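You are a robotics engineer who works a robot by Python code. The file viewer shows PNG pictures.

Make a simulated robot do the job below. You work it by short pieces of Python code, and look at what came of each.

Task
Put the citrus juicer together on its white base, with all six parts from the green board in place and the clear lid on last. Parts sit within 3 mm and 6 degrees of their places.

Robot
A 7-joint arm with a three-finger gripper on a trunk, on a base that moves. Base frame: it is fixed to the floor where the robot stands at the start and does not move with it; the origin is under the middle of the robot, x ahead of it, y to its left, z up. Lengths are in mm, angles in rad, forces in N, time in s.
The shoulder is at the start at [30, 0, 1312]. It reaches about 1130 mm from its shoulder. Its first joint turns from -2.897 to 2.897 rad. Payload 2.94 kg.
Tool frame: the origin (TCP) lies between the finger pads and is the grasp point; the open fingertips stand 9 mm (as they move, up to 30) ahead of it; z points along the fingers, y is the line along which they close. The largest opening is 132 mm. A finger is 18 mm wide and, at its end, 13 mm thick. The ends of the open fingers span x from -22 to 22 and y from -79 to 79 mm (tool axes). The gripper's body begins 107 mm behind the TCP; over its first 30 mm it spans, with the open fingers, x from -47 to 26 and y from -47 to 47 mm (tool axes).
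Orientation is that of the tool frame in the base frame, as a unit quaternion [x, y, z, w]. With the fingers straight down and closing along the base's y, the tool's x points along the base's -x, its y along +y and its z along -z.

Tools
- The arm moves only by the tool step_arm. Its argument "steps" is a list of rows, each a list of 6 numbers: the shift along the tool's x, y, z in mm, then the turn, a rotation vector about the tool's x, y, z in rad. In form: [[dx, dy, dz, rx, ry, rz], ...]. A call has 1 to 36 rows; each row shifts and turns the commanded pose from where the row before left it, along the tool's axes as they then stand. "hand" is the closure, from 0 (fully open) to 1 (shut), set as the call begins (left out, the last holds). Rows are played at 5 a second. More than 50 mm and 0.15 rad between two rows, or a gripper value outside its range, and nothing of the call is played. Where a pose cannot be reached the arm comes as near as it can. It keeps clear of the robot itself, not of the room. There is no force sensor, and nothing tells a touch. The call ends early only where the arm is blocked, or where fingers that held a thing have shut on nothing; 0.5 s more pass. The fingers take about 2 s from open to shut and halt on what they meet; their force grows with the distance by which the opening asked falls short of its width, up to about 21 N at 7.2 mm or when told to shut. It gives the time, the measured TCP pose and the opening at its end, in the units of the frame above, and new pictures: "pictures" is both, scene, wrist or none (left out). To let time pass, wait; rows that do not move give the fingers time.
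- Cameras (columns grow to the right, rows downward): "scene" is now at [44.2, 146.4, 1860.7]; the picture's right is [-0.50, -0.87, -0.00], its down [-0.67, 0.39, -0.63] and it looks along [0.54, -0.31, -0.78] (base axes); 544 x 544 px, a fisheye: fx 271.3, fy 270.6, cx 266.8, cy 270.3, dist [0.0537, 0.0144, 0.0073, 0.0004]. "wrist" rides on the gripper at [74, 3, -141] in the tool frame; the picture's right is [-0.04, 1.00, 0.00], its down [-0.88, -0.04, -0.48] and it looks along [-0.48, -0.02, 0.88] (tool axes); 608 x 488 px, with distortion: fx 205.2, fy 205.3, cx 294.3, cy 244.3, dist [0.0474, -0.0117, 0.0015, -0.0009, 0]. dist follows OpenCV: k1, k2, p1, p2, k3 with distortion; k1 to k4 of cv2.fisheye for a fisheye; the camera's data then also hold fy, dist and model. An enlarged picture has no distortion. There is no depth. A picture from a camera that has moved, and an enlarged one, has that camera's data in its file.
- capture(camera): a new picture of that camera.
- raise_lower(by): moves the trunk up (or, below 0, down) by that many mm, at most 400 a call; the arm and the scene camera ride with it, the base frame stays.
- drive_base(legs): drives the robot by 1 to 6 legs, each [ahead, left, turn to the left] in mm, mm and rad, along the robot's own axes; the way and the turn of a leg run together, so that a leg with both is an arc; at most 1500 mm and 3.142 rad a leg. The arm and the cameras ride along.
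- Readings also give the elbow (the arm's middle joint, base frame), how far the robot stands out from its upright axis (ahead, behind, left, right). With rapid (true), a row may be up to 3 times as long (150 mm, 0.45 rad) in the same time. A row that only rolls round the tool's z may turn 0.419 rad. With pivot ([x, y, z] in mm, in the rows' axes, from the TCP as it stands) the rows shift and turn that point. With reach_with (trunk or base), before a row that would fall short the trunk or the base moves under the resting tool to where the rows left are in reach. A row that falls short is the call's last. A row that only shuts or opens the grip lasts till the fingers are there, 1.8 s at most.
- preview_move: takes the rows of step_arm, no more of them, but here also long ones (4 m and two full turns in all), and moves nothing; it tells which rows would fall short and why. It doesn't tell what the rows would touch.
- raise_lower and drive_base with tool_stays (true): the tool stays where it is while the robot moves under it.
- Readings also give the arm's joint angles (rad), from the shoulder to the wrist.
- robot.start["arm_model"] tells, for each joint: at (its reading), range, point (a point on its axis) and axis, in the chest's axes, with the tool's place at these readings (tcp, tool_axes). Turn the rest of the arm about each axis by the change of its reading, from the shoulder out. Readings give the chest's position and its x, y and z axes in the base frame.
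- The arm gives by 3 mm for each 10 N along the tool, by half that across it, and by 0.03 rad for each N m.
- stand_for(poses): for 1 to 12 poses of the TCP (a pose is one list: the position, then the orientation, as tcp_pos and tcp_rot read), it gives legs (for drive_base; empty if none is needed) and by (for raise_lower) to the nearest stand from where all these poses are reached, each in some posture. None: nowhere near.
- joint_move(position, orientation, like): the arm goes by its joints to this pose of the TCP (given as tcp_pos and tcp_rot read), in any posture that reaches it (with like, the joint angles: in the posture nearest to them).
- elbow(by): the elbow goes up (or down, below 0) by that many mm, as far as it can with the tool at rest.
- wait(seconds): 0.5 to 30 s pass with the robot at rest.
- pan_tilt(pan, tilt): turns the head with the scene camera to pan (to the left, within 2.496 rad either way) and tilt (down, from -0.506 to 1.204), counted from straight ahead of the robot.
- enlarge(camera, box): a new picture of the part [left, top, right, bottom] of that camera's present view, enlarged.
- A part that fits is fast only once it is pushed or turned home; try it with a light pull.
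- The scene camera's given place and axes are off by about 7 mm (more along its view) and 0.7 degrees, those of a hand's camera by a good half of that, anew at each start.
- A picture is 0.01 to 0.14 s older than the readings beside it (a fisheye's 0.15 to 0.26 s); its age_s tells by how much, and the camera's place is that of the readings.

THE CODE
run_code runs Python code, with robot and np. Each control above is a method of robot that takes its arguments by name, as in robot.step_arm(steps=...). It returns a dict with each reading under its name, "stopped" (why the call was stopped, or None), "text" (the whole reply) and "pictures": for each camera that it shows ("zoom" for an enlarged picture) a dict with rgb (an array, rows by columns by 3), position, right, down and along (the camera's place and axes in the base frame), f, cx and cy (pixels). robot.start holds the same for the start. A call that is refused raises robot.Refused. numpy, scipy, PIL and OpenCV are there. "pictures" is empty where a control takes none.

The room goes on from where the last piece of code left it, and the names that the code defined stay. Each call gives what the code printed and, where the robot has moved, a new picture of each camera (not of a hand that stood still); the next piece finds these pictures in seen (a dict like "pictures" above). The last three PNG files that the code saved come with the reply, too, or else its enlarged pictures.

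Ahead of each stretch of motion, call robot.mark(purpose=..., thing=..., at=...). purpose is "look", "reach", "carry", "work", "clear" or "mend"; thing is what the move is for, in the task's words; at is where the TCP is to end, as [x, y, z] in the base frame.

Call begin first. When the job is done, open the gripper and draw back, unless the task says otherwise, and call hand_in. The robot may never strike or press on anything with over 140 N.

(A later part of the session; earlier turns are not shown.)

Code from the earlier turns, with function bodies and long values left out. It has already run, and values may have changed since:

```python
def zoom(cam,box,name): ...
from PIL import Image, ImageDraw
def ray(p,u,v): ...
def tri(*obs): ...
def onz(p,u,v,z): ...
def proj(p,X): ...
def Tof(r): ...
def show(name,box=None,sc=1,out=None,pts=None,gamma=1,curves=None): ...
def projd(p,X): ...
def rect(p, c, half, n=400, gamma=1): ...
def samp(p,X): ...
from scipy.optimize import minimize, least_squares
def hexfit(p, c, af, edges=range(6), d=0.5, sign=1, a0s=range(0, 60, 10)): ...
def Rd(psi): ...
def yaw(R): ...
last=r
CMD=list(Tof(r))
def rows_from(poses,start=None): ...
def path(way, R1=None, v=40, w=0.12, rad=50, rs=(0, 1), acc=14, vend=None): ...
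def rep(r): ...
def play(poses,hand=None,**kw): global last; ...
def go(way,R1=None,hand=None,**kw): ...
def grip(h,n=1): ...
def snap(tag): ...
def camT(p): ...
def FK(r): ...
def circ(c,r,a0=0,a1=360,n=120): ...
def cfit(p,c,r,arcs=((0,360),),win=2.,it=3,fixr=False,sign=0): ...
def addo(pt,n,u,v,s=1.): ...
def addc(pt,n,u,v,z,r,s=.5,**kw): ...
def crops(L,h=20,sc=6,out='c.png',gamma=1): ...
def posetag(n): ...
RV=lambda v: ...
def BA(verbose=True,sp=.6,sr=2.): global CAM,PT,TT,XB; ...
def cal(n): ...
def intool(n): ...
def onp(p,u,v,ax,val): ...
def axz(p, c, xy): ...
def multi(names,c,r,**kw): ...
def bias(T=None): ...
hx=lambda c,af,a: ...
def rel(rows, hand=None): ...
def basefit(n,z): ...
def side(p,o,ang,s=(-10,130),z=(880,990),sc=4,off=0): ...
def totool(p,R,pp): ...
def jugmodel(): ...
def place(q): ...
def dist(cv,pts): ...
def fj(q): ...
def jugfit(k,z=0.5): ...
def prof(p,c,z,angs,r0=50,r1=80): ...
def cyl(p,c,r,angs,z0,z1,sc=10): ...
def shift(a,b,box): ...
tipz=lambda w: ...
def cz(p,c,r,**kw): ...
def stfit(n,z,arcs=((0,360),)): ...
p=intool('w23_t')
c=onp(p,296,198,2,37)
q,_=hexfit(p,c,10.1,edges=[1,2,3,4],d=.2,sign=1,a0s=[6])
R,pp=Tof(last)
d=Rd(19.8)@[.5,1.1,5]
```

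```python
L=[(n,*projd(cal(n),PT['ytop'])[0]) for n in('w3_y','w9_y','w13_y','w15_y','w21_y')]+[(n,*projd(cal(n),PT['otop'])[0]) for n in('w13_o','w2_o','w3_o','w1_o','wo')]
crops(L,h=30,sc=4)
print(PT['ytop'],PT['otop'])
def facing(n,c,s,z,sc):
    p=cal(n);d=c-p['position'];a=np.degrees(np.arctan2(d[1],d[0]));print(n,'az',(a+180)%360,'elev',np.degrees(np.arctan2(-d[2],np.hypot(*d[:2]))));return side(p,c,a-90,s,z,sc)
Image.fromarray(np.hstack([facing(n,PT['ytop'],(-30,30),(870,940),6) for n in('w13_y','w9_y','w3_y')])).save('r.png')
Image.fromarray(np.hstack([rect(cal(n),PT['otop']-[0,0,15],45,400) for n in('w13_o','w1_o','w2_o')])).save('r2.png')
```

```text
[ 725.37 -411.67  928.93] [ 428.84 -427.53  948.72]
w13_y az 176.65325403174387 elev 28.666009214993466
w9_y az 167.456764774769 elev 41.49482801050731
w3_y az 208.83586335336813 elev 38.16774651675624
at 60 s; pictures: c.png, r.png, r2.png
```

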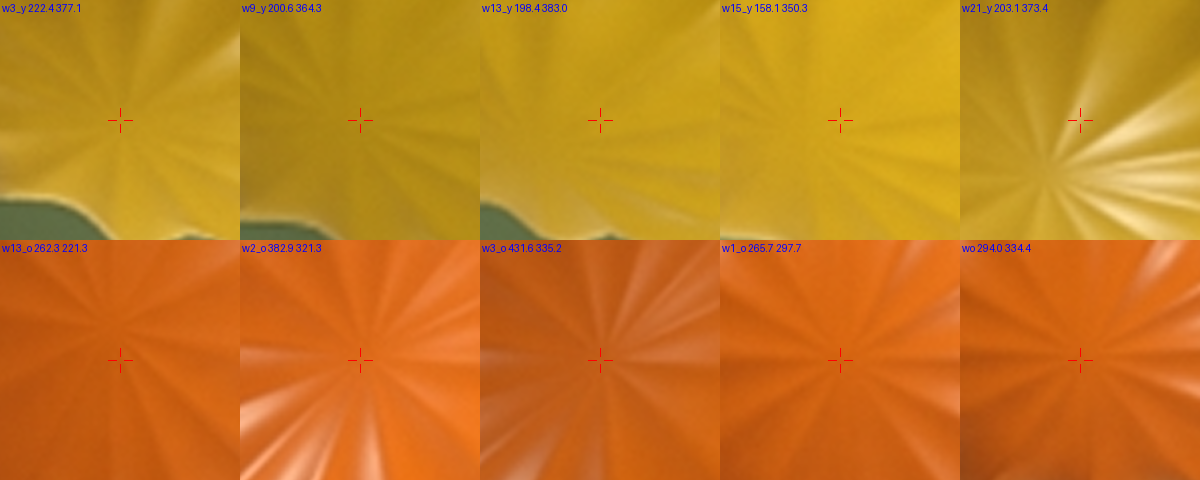

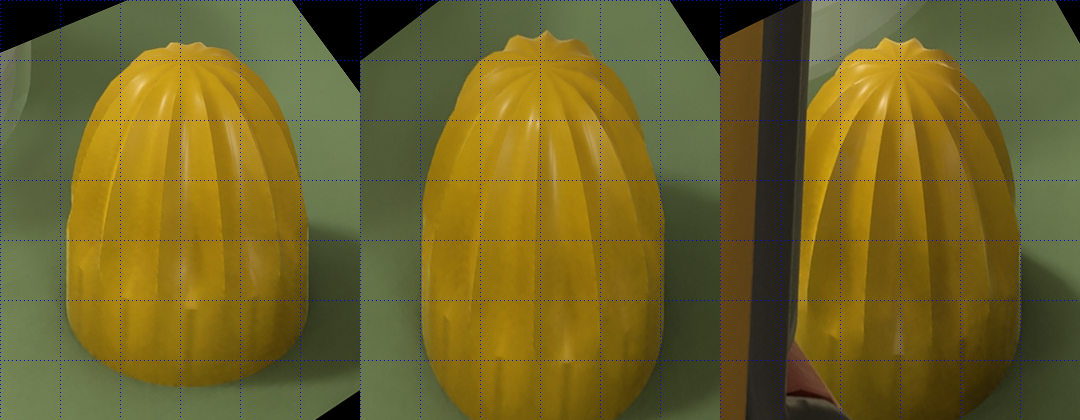

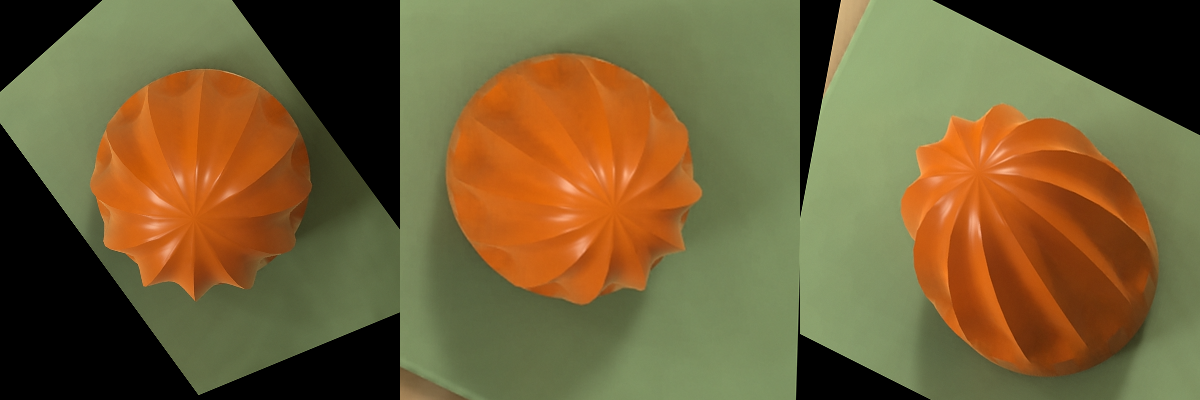

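```python
for o in [('w9_y',199,362),('w13_y',184,391),('w15_y',149,353),('w21_y',195,387)]:addo('ytop',*o,2.5)
addo('otop','w13_o',259.5,213,1.5)
addc('sthole','w13_st',*projd(cal('w13_st'),PT['sthole'])[0],893.5,10.4,s=1,win=2)
addc('sthole','w21_st',298,233,893.5,10.4,s=.7,win=1.2)
BA(sp=.7,sr=3.5,verbose=False);print(XB[:12],PT['ytop'],PT['otop'],PT['socket'],PT['knob'])
def unwrap(p,c,R_,zs,a0,a1,sc=8,z0=885,da=.25):
    zz=np.arange(c[2],z0,-1/sc);a=np.radians(np.arange(a0,a1,da));r=R_*np.sqrt(1-np.clip((zz-zs)/(c[2]-zs),0,1)**2)
    X=np.stack([c[0]+r[:,None]*np.cos(a),c[1]+r[:,None]*np.sin(a),zz[:,None]+0*a],-1)
    V=samp(p,X.reshape(-1,3)).reshape(len(zz),len(a),3);V=np.clip((V-V.mean((0,1)))*2+V.mean((0,1)),0,255).astype(np.uint8)
    im=Image.fromarray(V);d=ImageDraw.Draw(im)
    for A in range(a0,a1,30):d.line([(A-a0)/da,0,(A-a0)/da,14],fill=(0,0,255));d.text(((A-a0)/da+2,2),str(A),fill=(0,0,255))
    for z in range(890,int(c[2]),10):d.line([0,(c[2]-z)*sc,20,(c[2]-z)*sc],fill=(0,0,255));d.text((22,(c[2]-z)*sc-5),str(z),fill=(0,0,255))
    return np.array(im)
yt=PT['ytop'];ot=PT['otop']
for n in('w13_y','w9_y','w3_y','w15_y'):print(cfit(cal(n),[*yt[:2],890],20,arcs=((110,260),),win=2))
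for n,a in(('w13_o',(0,160)),('w1_o',(80,230)),('wo',(100,260)),('w2_o',(-120,30))):print(cfit(cal(n),[*ot[:2],890],30,arcs=(a,),win=2.5))
Image.fromarray(np.vstack([unwrap(cal(n),yt,20,897,90,330) for n in('w13_y','w9_y','w3_y')])).save('r.png')
Image.fromarray(np.vstack([unwrap(cal(n),ot,30,895,a,a+240,5) for n,a in(('w13_o',-30),('wo',60),('w3_o',-180))])).save('r2.png')
```

```text
sthole w13_st [291.43 263.62] r 10.32 e 0.00
sthole w21_st [297.72 233.5 ] r 10.40 e 0.00
[ 2.57  4.21 -9.51 -0.29  6.96 -0.25  5.85 -9.03 -8.4   2.68  1.71 -0.1 ] [ 724.52 -410.89  930.  ] [ 429.03 -426.75  949.36] [868.74 -14.19 949.73] [ 793.76 -317.2   980.69]
(array([ 724.49, -411.07,  890.  ]), np.float64(20.046427400489392), 0.011516361717756496)
(array([ 724.66, -411.03,  890.  ]), np.float64(20.077867998890678), 0.021743667795133703)
(array([ 723.61, -411.79,  890.  ]), np.float64(18.925859610742076), 0.09168695974340224)
(array([ 724.67, -410.92,  890.  ]), np.float64(20.05618917031496), 0.006176736855517007)
(array([ 428.31, -428.71,  890.  ]), np.float64(30.964639109720814), 0.0863340199683087)
(array([ 429.27, -426.76,  890.  ]), np.float64(29.10439681187749), 0.002656941369192367)
(array([ 429.31, -426.44,  890.  ]), np.float64(29.073438113846343), 0.013512587644676444)
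(array([ 428.39, -426.34,  890.  ]), np.float64(29.075394293234186), 0.01745215059498939)
at 60 s; pictures: r.png, r2.png
```

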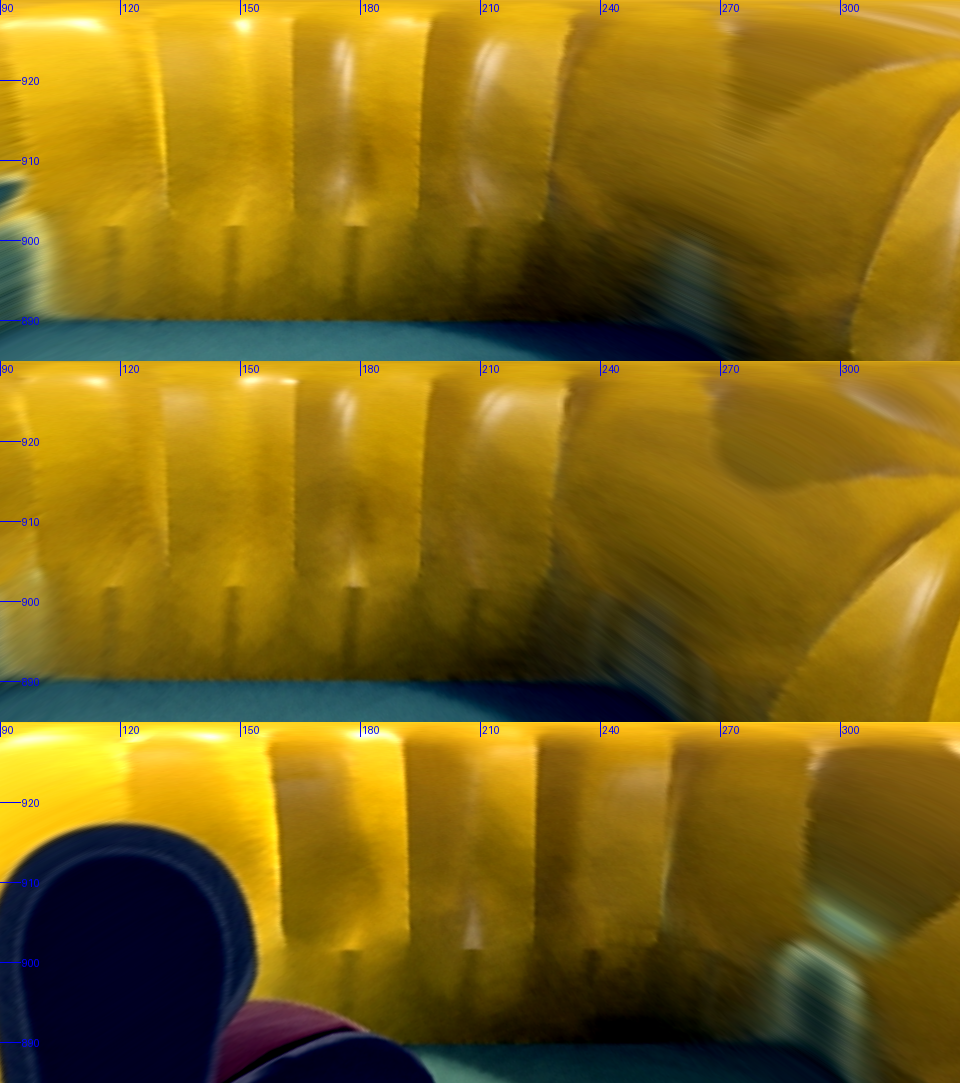

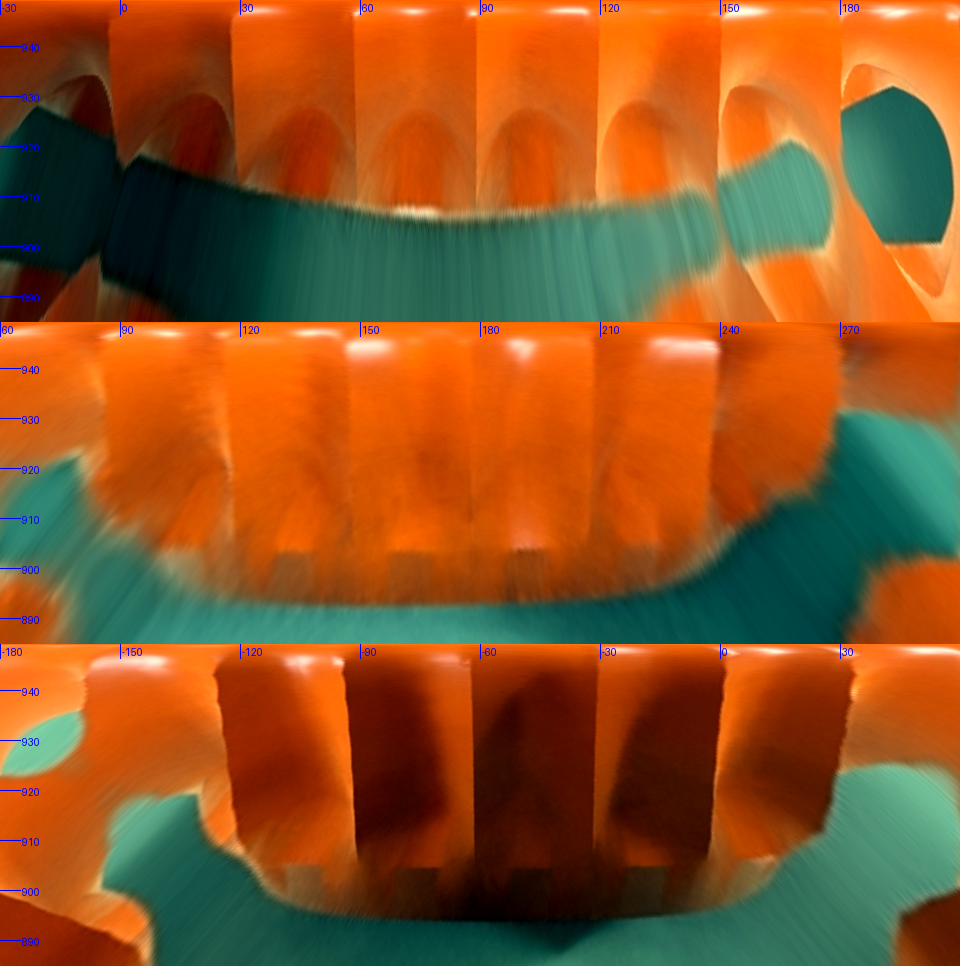

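```python
robot.mark(purpose='clear',thing='strainer',at=[869,-14,1085])
play([tuple(CMD)]+path([CMD[1]+[0,0,50]],v=25),hand=0)
snap('p26');zoom('wrist',[195,130,385,300],'w26_st');zoom('wrist',[262,198,318,248],'w26_t')
yc=np.array([724.6,-411,921.])
robot.mark(purpose='reach',thing='small yellow cone',at=list(yc))
bR=RV([-1.5,-5,-2.5]);bp=np.array([-1.5,-1.5,0.])
go([yc+bp+[0,0,165],yc+bp+[0,0,58]],bR@Rd(58.3),hand=0.53,rad=80,v=45,rs=(0,.85))
snap('p27');zoom('wrist',[245,175,335,255],'w27_y');zoom('wrist',[190,230,370,380],'w27_l');zoom('scene',[195,240,265,310],'s27_j')
```

```text
t 62.4 stop None tcp [ 868.   -13.9 1083.8] cmd [ 867.46  -15.73 1084.5 ] yaw 19.92 z-axis [    4.     1. -1000.] rot err mrad [-0.3  0.6  4.1] w 131.9 j [0.08, 0.604, 0.422, 1.204, 0.003, 0.902, -0.429]
w26_st {'f': 592.6, 'cx': 315.7, 'cy': 326.3}
w26_t {'f': 1998.4, 'cx': 345.7, 'cy': 450.1}
t 66.3 stop None tcp [ 724.2 -409.8  979.9] cmd [ 723.1 -412.5  979. ] yaw 58.15 z-axis [    2.    -3. -1000.] rot err mrad [-2.   3.1 -0.1] w 61.9 j [0.686, 0.77, 0.454, 1.115, -0.002, 0.796, -1.7]
w27_y {'f': 1251.6, 'cx': 329.8, 'cy': 420.9}
w27_l {'f': 678.5, 'cx': 349.7, 'cy': 47.1}
s27_j {'f': 2029.4, 'cx': 554.3, 'cy': 235.2}
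at 66 s; pictures: scene, wrist, 216_zoom.png, 217_zoom.png, 218_zoom.png
```

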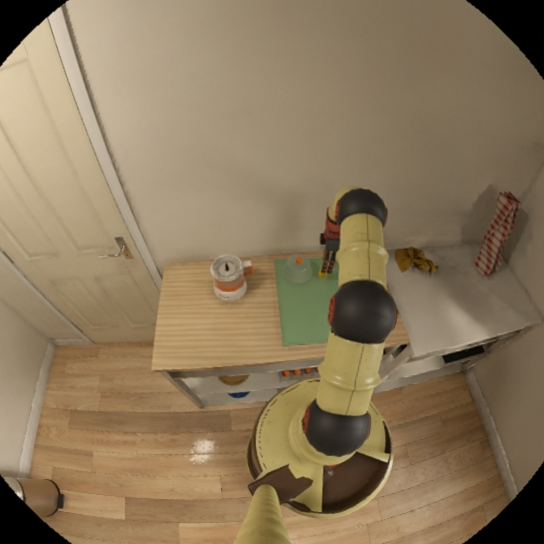

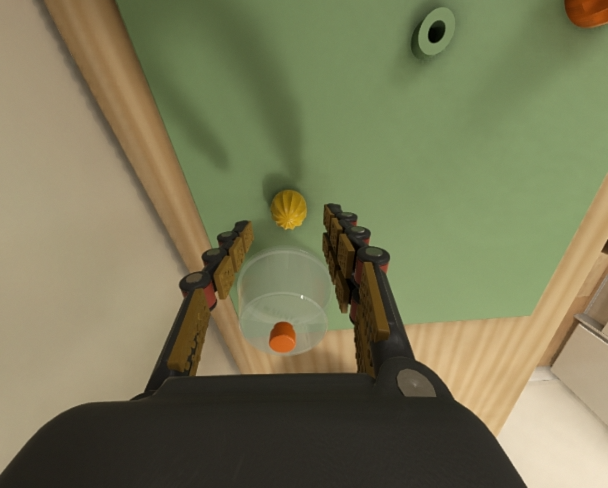

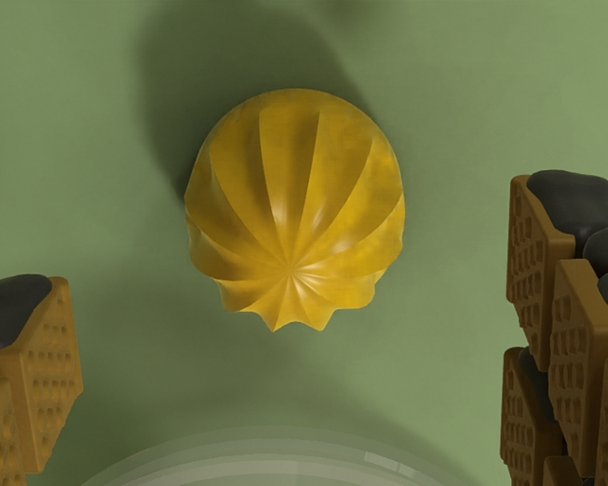

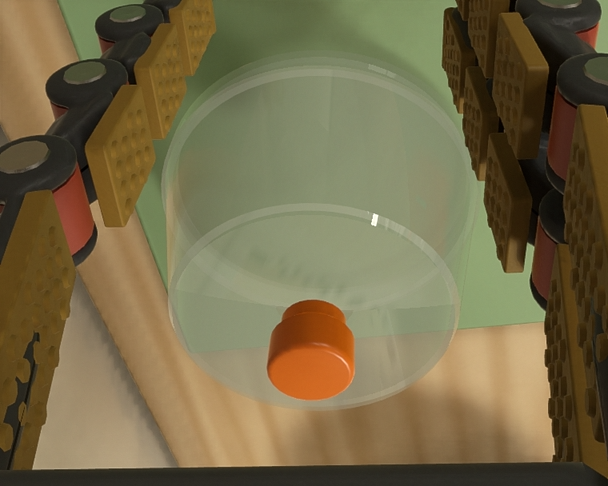

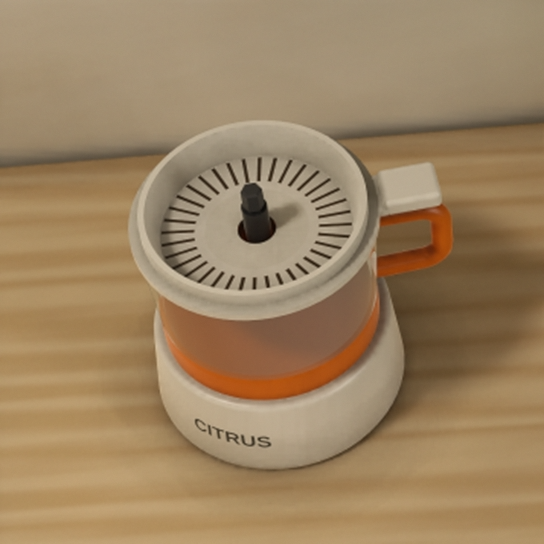

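```python
R,pp=Tof(last);p=cal('w27_y')
a=onz(p,290,272,930);b=cfit(p,[*a[:2],890],20.05,arcs=((170,305),),win=1.5,fixr=True);print(R.T@(a-pp),R.T@(b[0]-pp),b)
tl=(R.T@(a-pp)+R.T@(b[0]-pp))/2
go([CMD[1]+Rd(58.3)@[tl[0],tl[1]-.7,57.5]],v=22)
grip(1.0)
snap('p28');zoom('wrist',[250,195,330,265],'w28_y');zoom('wrist',[205,250,365,385],'w28_l')
```

```text
[-1.01  0.75 49.9 ] [-0.75  0.81 89.9 ] (array([ 724.08, -409.05,  890.  ]), 20.05, 0.0046757348914781005)
t 68.2 stop None tcp [ 726.8 -410.1  922. ] cmd [ 723.49 -411.71  921.5 ] yaw 58.15 z-axis [    1.    -2. -1000.] rot err mrad [-0.2  4.  -0.1] w 61.9 j [0.684, 0.862, 0.468, 1.066, 0.0, 0.737, -1.698]
t 69.6 stop None tcp [ 725.1 -411.2  921.3] cmd [ 723.49 -411.71  921.5 ] yaw 58.31 z-axis [   -3.     1. -1000.] rot err mrad [2.3 7.7 2.7] w 38.4 j [0.686, 0.867, 0.464, 1.061, 0.0, 0.744, -1.702]
w28_y {'f': 1429.1, 'cx': 333.5, 'cy': 342.5}
w28_l {'f': 756.2, 'cx': 337.0, 'cy': -20.8}
at 70 s; pictures: scene, wrist, 224_zoom.png, 225_zoom.png
```

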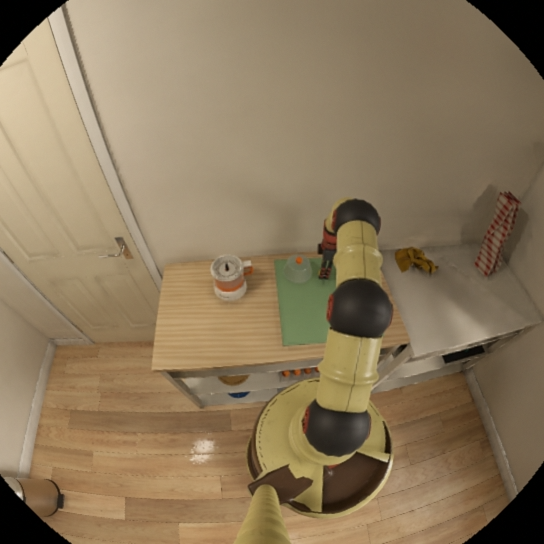

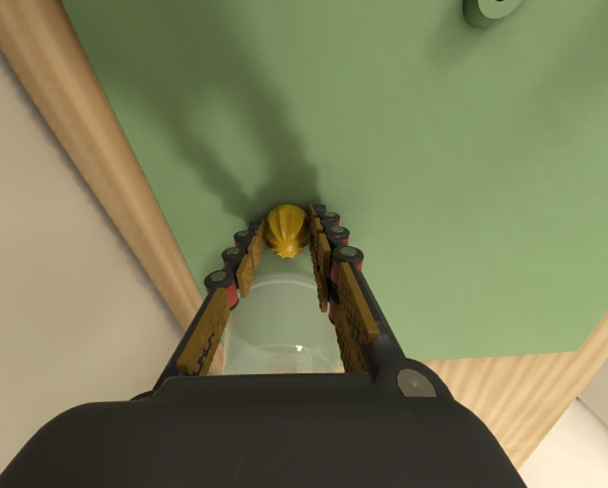

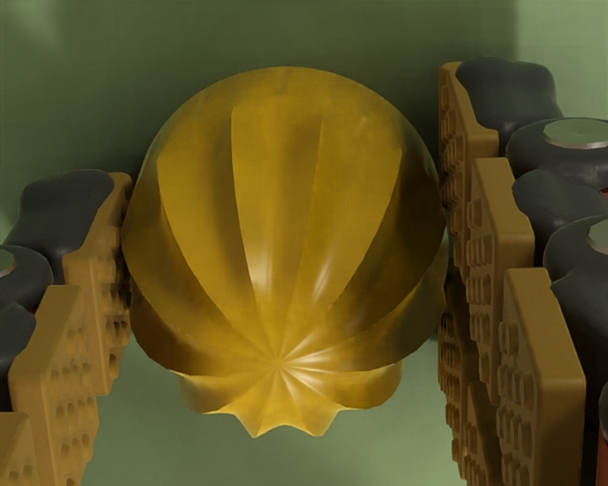

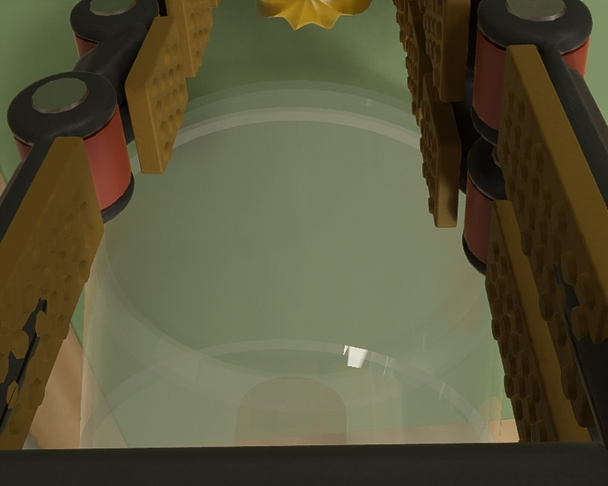

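```python
robot.mark(purpose='carry',thing='small yellow cone',at=[869,-14,1062])
bR=RV([1.5,-4,-2.5])
p0=CMD[1].copy()
go([p0+[0,0,183],[868.2,-16.0,1104],[868.2,-16.0,1087]],bR@Rd(59),rad=[65,14],rs=(.2,.95),v=42)
snap('p29');zoom('wrist',[250,195,330,265],'w29_y');zoom('wrist',[205,135,375,285],'w29_st');zoom('scene',[195,235,265,305],'s29_j')
print(shift('w28_y','w29_y',(200,300,360,400)),shift('w28_y','w29_y',(180,90,380,200)))
def conefit(n,z=31.6,apex=None):
    p=intool(n);b=cfit(p,[0,.7,z],20.05,arcs=((-60,60),),win=1.2,fixr=True);print('cone bottom',b,cz(p,b[0],20.05,arcs=((-65,65),),win=.5))
    if apex:print('apex',onp(p,*apex,2,z-40))
conefit('w28_y',apex=(279,363));conefit('w29_y')
def rimfit(n,z,arcs=((-70,70),(165,195))):
    p=intool(n);a=cfit(p,[0,.5,z],57.5,win=1.5,arcs=arcs);b=cfit(p,a[0],60.96,win=1,arcs=arcs)
    print(n,a,b,cz(p,a[0],57.47,win=.7,arcs=arcs)[0],cz(p,a[0],60.96,win=.7,arcs=arcs)[0]);show(n,sc=1.5,curves=[projd(p,circ(*x[:2])) for x in(a,b)])
rimfit('w26_st',51.5,((0,360),))
p=intool('w26_t');q,_=hexfit(p,[-.7,0,40],10.1,edges=[1,2,3,4],d=.2,sign=1,a0s=[6]);print('shaft',q)
rimfit('w29_st',53.5);show('s29_j',sc=1.5)
```

```text
t 74.2 stop None tcp [ 870.   -15.5 1087.4] cmd [ 868.2  -16.  1087. ] yaw 58.82 z-axis [   -1.     2. -1000.] rot err mrad [ 0.2  5.  -0.6] w 38.4 j [0.084, 0.604, 0.422, 1.192, 0.003, 0.918, -1.108]
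w29_y {'f': 1429.1, 'cx': 333.5, 'cy': 342.5}
w29_st {'f': 671.4, 'cx': 317.4, 'cy': 353.7}
s29_j {'f': 2029.4, 'cx': 553.8, 'cy': 274.1}
(np.float64(-1.4612224400043488), np.float64(0.08294406533241272), np.float32(0.9026259)) (np.float64(2.88501800596714), np.float64(28.59404546022415), np.float32(0.60854995))
cone bottom (array([ 0.22,  1.43, 31.6 ]), 20.05, 0.004819929535887724) (array([ 0.4 ,  1.47, 30.98]), np.float64(20.122121543103777), 0.001301539547480246)
apex [ 0.23  1.58 -8.4 ]
cone bottom (array([ 0.2 ,  1.45, 31.6 ]), 20.05, 0.0008226444600580862) (array([ 0.13,  1.44, 31.83]), np.float64(20.022946082093355), 0.005540162660668813)
w26_st (array([-1.62,  1.3 , 51.5 ]), np.float64(57.86412671287275), 0.08354777460092322) (array([-1.46,  1.32, 51.5 ]), np.float64(61.36864108755827), 0.08707319113071676) [-1.11  1.36 50.19] [-0.96  1.38 50.21]
shaft [-1.89  0.47 10.09  7.04]
w29_st (array([ 0.05,  0.18, 53.5 ]), np.float64(58.428352938206196), 0.28040998027682207) (array([-0.97,  2.09, 53.5 ]), np.float64(60.83130578401493), 0.09855174726308036) [ 1.32  0.4  50.26] [-0.51  1.25 52.91]
at 74 s; pictures: scene, wrist, v_w26_st.png, v_w29_st.png, v_s29_j.png
```

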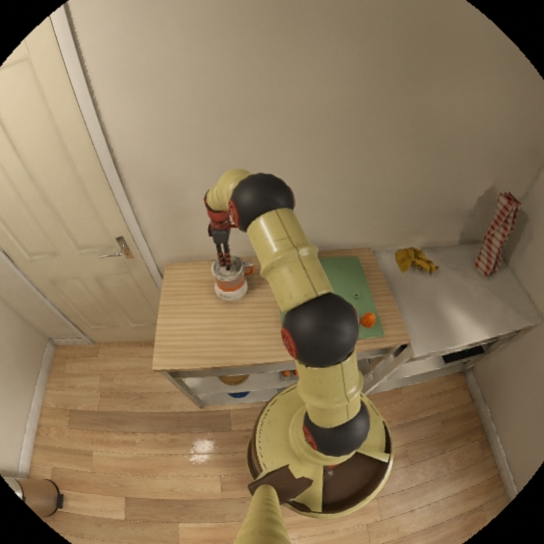

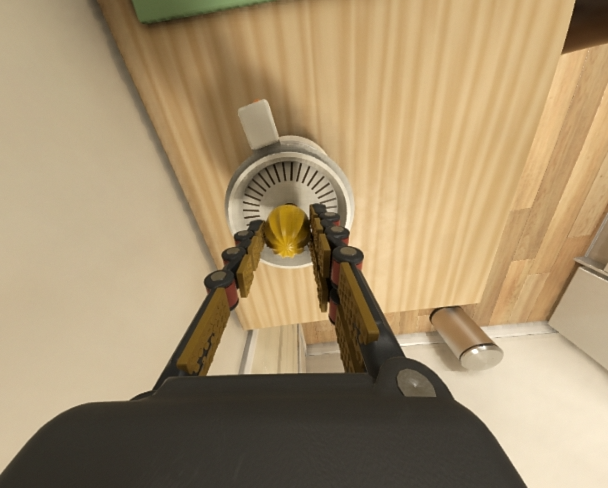

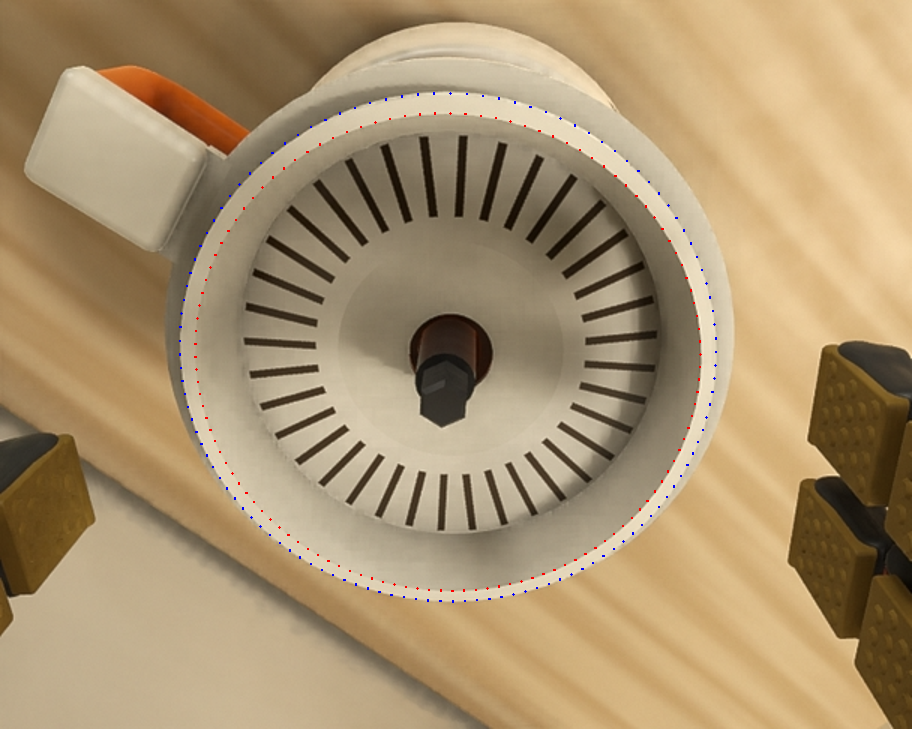

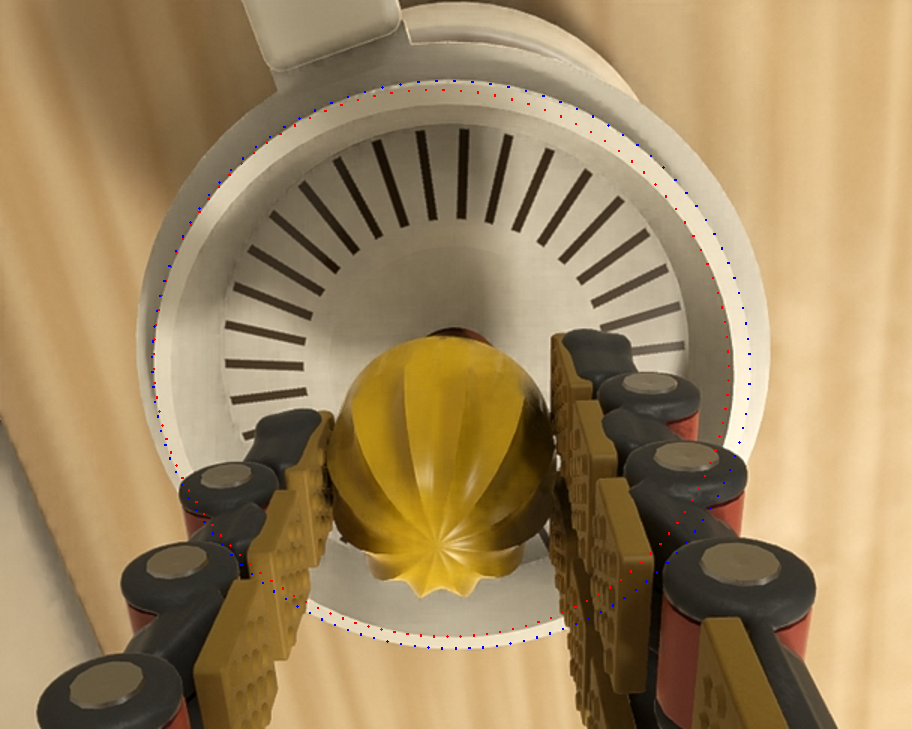

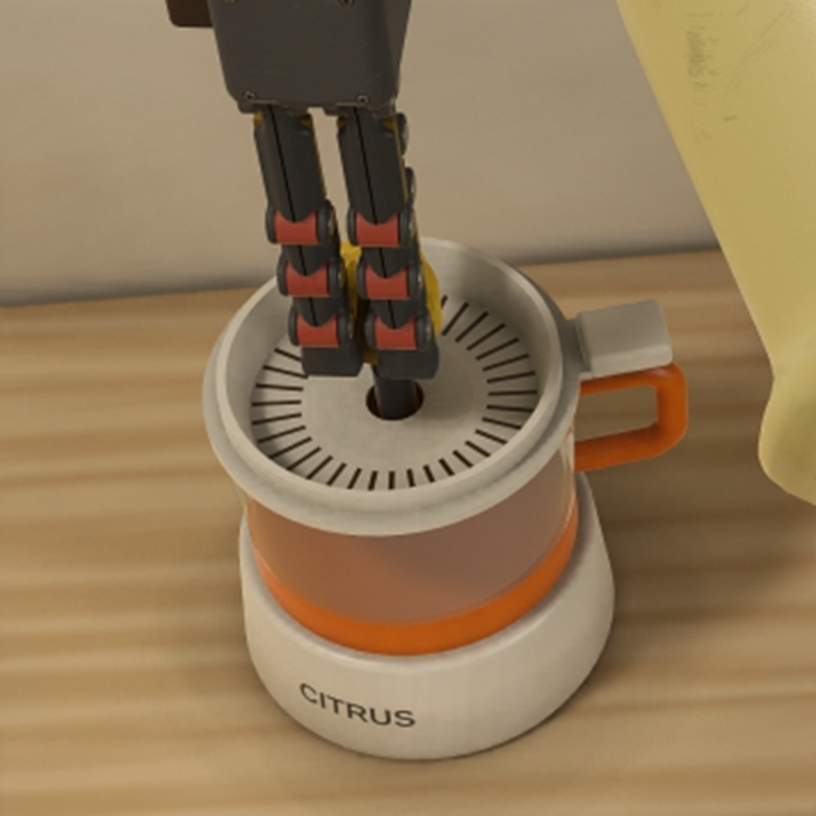

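```python
from scipy import ndimage as ndi
def slots(p,c,rc=None,verbose=True):
    c=np.array(c,float)
    for it in range(2):
        n=1100;half=55;a=rect(p,c,half,n).astype(float);g=a.mean(2);gx=(np.arange(n)-(n-1)/2)*2*half/n;X,Y=np.meshgrid(gx,-gx)
        bg=ndi.grey_closing(ndi.gaussian_filter(g,1.5),size=(35,35));dk=1-g/np.maximum(bg,1)
        lab,m=ndi.label((dk>.35)&(bg>60));P=[]
        for i,sl in enumerate(ndi.find_objects(lab)):
            mk=lab[sl]==i+1;x=X[sl][mk];y=Y[sl][mk];r=np.hypot(x,y)
            if 1200<mk.sum()<5000 and 29<r.min()<36 and 46<r.max()<53:P.append([x.mean()+c[0],y.mean()+c[1],np.percentile(r,99)-np.percentile(r,1)])
        P=np.array(P);P=P[np.abs(P[:,2]-np.median(P[:,2]))<.5]
        def f(q):
            ang=np.degrees(np.arctan2(P[:,1]-q[1],P[:,0]-q[0]));k=np.radians(np.round((ang-q[3])/10)*10+q[3])
            return np.r_[P[:,0]-q[0]-q[2]*np.cos(k),P[:,1]-q[1]-q[2]*np.sin(k)]
        ph=np.degrees(np.angle(np.exp(36j*np.arctan2(P[:,1]-c[1],P[:,0]-c[0])).sum()))/36
        s=least_squares(f,[c[0],c[1],41,ph],loss='soft_l1',f_scale=.1);c[:2]=s.x[:2]
        if rc:c=p['position']+(c-p['position'])*rc/s.x[2]
    if verbose:print(len(P),'c',c,'r %.3f ph %.2f rms %.3f'%(s.x[2],s.x[3],s.fun.std()))
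    return c
for n in('w2_st','w3_st2','w21_st','w9_st','w1_a'):slots(cal(n),PT['sthole'])
```

```text
33 c [ 639.76 -506.2   894.11] r 42.408 ph 4.36 rms 0.083
33 c [ 639.81 -506.14  894.11] r 42.383 ph 4.37 rms 0.108
31 c [ 639.77 -506.08  894.11] r 42.526 ph 4.30 rms 0.072
24 c [ 639.99 -506.38  894.11] r 42.316 ph 4.48 rms 0.073
25 c [ 640.   -506.48  894.11] r 42.366 ph 4.41 rms 0.078
at 74 s; pictures: none, as the robot has not moved
```

```python
RC=42.40
for n,z in(('w22_st',23.5),('w24_st',23.5),('w25_st',23.5),('w26_st',71),('w29_st',74)):print(n,end=' ');slots(intool(n),[-.7,.8,z],RC)
for n,z in(('w25_t',-8.6),('w26_t',39.2)):
    p=intool(n);q,_=hexfit(p,[-1,0,z],10.1,edges=[1,2,3,4],d=.2,sign=1,a0s=[6]);print('shaft',n,q)
p=cal('s27_j');c=cfit(p,[869,-14,1033.3],57.5,win=2);print(c,cfit(p,[*c[0][:2],1013],10.3,arcs=((60,270),),win=1,sign=1))
q,_=hexfit(p,onz(p,252,191,1044.8),10.1,edges=[0,1,4,5],d=.5,sign=1,a0s=[13]);print(q)
show('s27_j',(215,165,295,255),9,gamma=.6,curves=[projd(p,hx([*c[0][:2],1044.8],10.1,13)),projd(p,circ([*c[0][:2],1030.7],7.07,n=40)),projd(p,circ([*c[0][:2],1013],10.4,n=40))])
```

```text
w22_st 29 c [-1.37  1.28 22.95] r 42.401 ph -4.27 rms 0.116
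w24_st 36 c [-1.43  1.32 23.21] r 42.402 ph -4.27 rms 0.069
w25_st 36 c [-1.43  1.32 23.33] r 42.401 ph -4.27 rms 0.073
w26_st 33 c [-1.07  1.37 70.1 ] r 42.396 ph -4.26 rms 0.072
w29_st 18 c [-1.36  2.32 73.83] r 42.400 ph 4.42 rms 0.060
shaft w25_t [-1.12  0.39 10.11  6.34]
shaft w26_t [-1.56  0.51 10.04  7.07]
(array([ 869.69,  -13.58, 1033.3 ]), np.float64(57.21512343228552), 0.11887375685783041) (array([ 869.84,  -13.65, 1013.  ]), np.float64(10.27565318783703), 0.012368121682422739)
[869.05 -14.03  10.32  12.08]
at 74 s; pictures: v_s27_j.png
```

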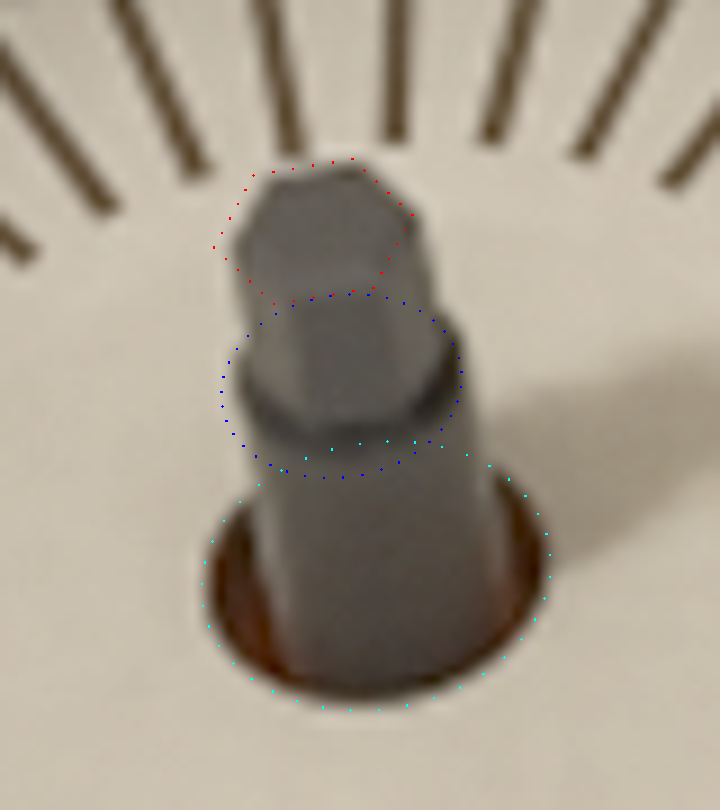

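```python
d=Rd(58.7)@[-1.05,.1,3]
rel([d,[0,0,-4],[0,0,-2.5],[0,0,-2],[0,0,-2]])
snap('p30');zoom('wrist',[250,195,330,265],'w30_y');zoom('wrist',[205,135,375,285],'w30_st');zoom('scene',[195,235,265,305],'s30_j')
conefit('w30_y');print(shift('w29_y','w30_y',(200,300,360,400)));slots(intool('w30_st'),[-.3,2.2,61],RC)
```

```text
t 75.6 stop None tcp [ 869.9  -13.8 1071.9] cmd [ 868.66  -15.05 1073.5 ] yaw 58.82 z-axis [   -3.     1. -1000.] rot err mrad [-0.7  6.7 -0.6] w 38.4 j [0.08, 0.62, 0.431, 1.19, 0.002, 0.897, -1.105]
w30_y {'f': 1429.1, 'cx': 333.5, 'cy': 342.5}
w30_st {'f': 671.4, 'cx': 317.4, 'cy': 353.7}
s30_j {'f': 2029.4, 'cx': 553.8, 'cy': 274.1}
cone bottom (array([ 0.21,  1.44, 31.6 ]), 20.05, 0.0014099930626514379) (array([ 0.16,  1.43, 31.79]), np.float64(20.027862649165566), 0.0021498005301943124)
(np.float64(0.012017831206321716), np.float64(-0.010616518557071686), np.float32(0.9985679))
16 c [ 0.06  1.12 59.44] r 42.400 ph 4.41 rms 0.058
at 76 s; pictures: scene, wrist, 237_zoom.png, 238_zoom.png, 239_zoom.png
```

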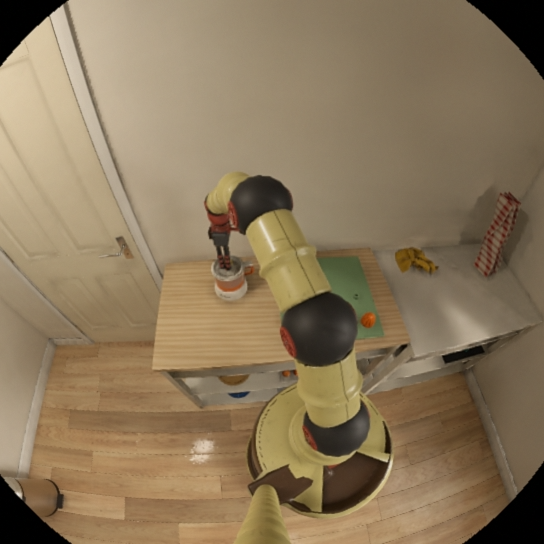

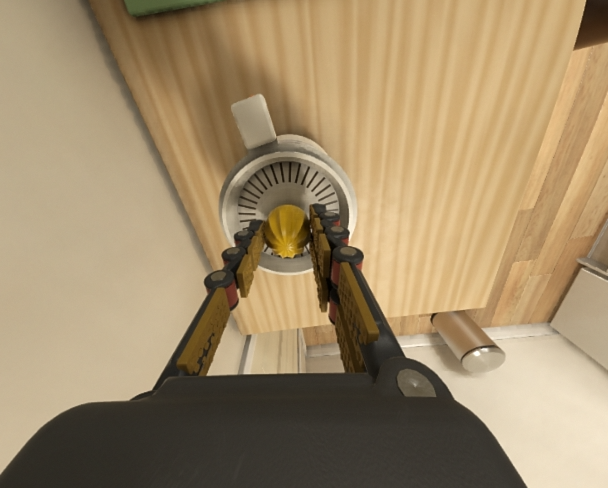

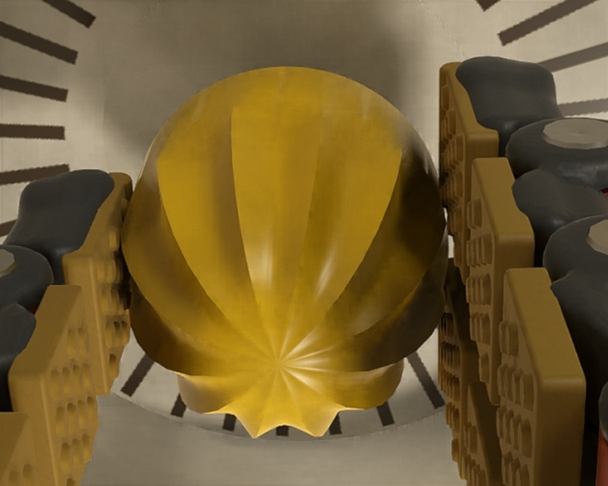

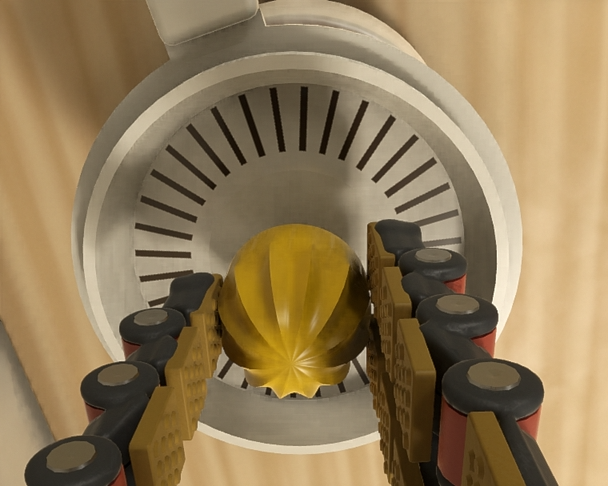

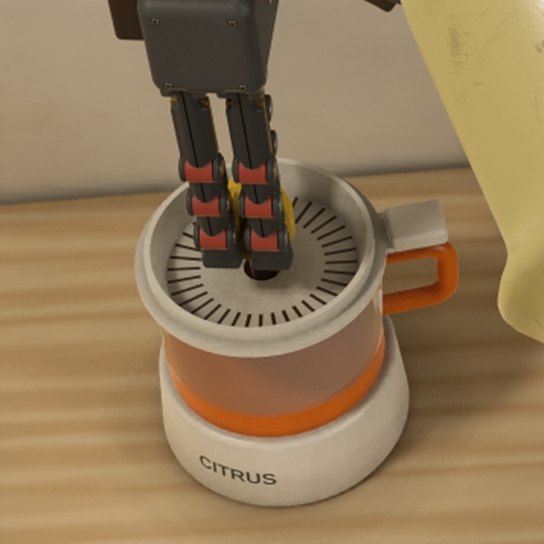

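```python
def look(k,zs):
    snap('p%d'%k);zoom('wrist',[250,195,330,265],'w%d_y'%k);zoom('wrist',[205,135,375,285],'w%d_st'%k);zoom('scene',[195,235,265,305],'s%d_j'%k)
    conefit('w%d_y'%k);print(shift('w29_y','w%d_y'%k,(200,300,360,400)));return slots(intool('w%d_st'%k),[-.3,2.,zs],RC)
rel([Rd(58.7)@[.3,-.8,2],[0,0,-2.5],[0,0,-1.5]])
look(31,54)
```

```text
t 76.5 stop None tcp [ 870.3  -14.5 1065.3] cmd [ 869.19  -15.72 1067.5 ] yaw 58.82 z-axis [   -3.     1. -1000.] rot err mrad [-0.7  6.7 -0.6] w 38.4 j [0.08, 0.628, 0.433, 1.187, 0.002, 0.89, -1.107]
w31_y {'f': 1429.1, 'cx': 333.5, 'cy': 342.5}
w31_st {'f': 671.4, 'cx': 317.4, 'cy': 353.7}
s31_j {'f': 2029.4, 'cx': 553.8, 'cy': 274.1}
cone bottom (array([ 0.21,  1.45, 31.6 ]), 20.05, 0.0059711206154045016) (array([ 0.33,  1.46, 31.17]), np.float64(20.100023974948012), 0.0028412565098747677)
(np.float64(0.007477891631424427), np.float64(-0.017314082011580467), np.float32(0.9981431))
16 c [-0.26  1.99 53.48] r 42.401 ph 4.41 rms 0.061
at 76 s; pictures: scene, wrist, 244_zoom.png, 245_zoom.png, 246_zoom.png
```

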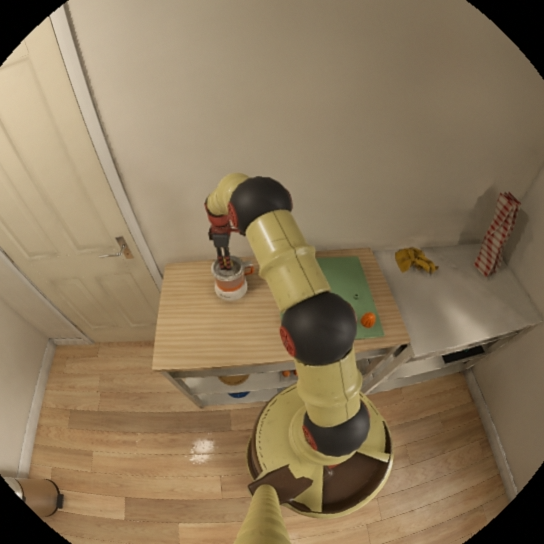

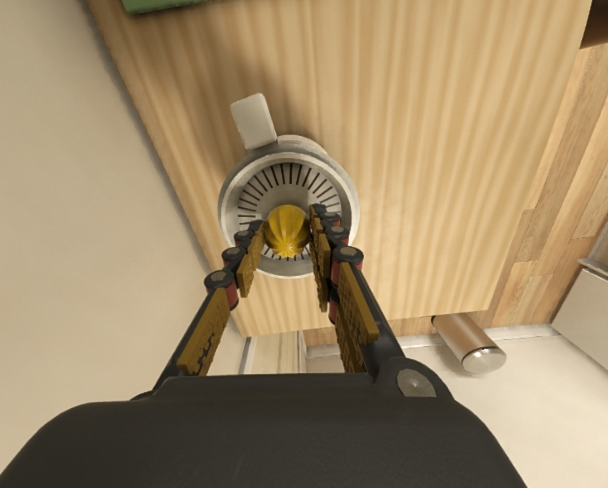

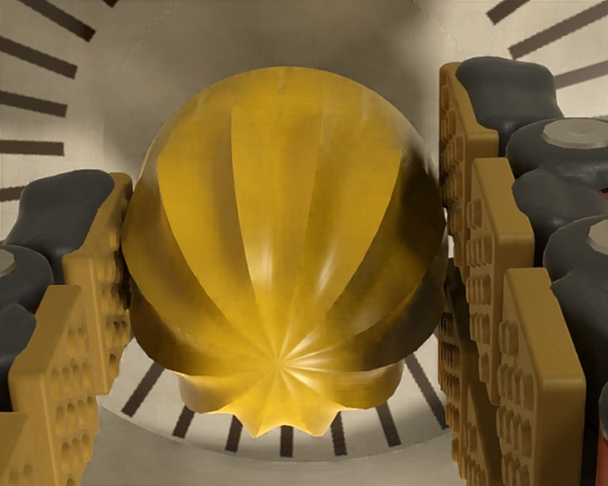

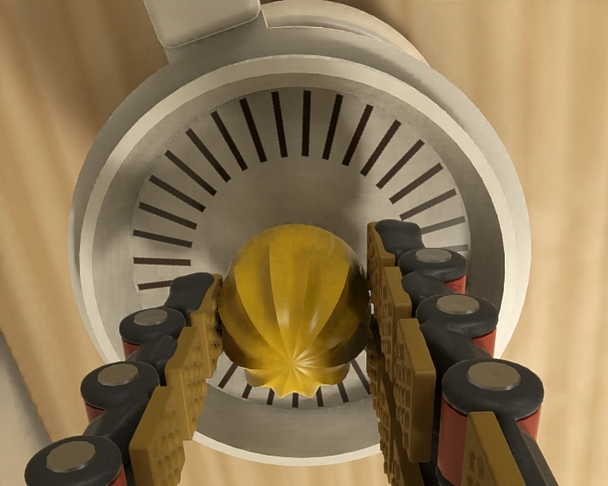

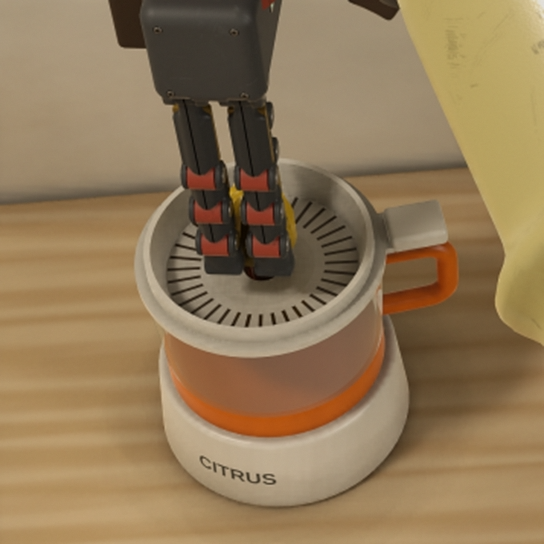

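```python
robot.mark(purpose='work',thing='small yellow cone',at=[870,-14,1061])
rel([[0,0,-3],[0,0,-3],[0,0,-2]])
look(32,48.5)
```

```text
t 77.3 stop None tcp [ 871.4  -14.2 1063.8] cmd [ 869.19  -15.72 1059.5 ] yaw 58.57 z-axis [    3.    -1. -1000.] rot err mrad [-2.2  1.3 -5.1] w 38.4 j [0.08, 0.637, 0.435, 1.18, 0.002, 0.885, -1.105]
w32_y {'f': 1429.1, 'cx': 333.5, 'cy': 342.5}
w32_st {'f': 671.4, 'cx': 317.4, 'cy': 353.7}
s32_j {'f': 2029.4, 'cx': 553.8, 'cy': 274.1}
cone bottom (array([ 0.22,  1.44, 31.6 ]), 20.05, 0.005999563944191877) (array([ 0.38,  1.47, 31.03]), np.float64(20.116440488506754), 0.0014569602536500526)
(np.float64(0.10728352516889572), np.float64(-0.005884501617401838), np.float32(0.9974702))
16 c [-0.1   2.59 50.14] r 42.403 ph 4.42 rms 0.067
at 77 s; pictures: scene, wrist, 251_zoom.png, 252_zoom.png, 253_zoom.png
```

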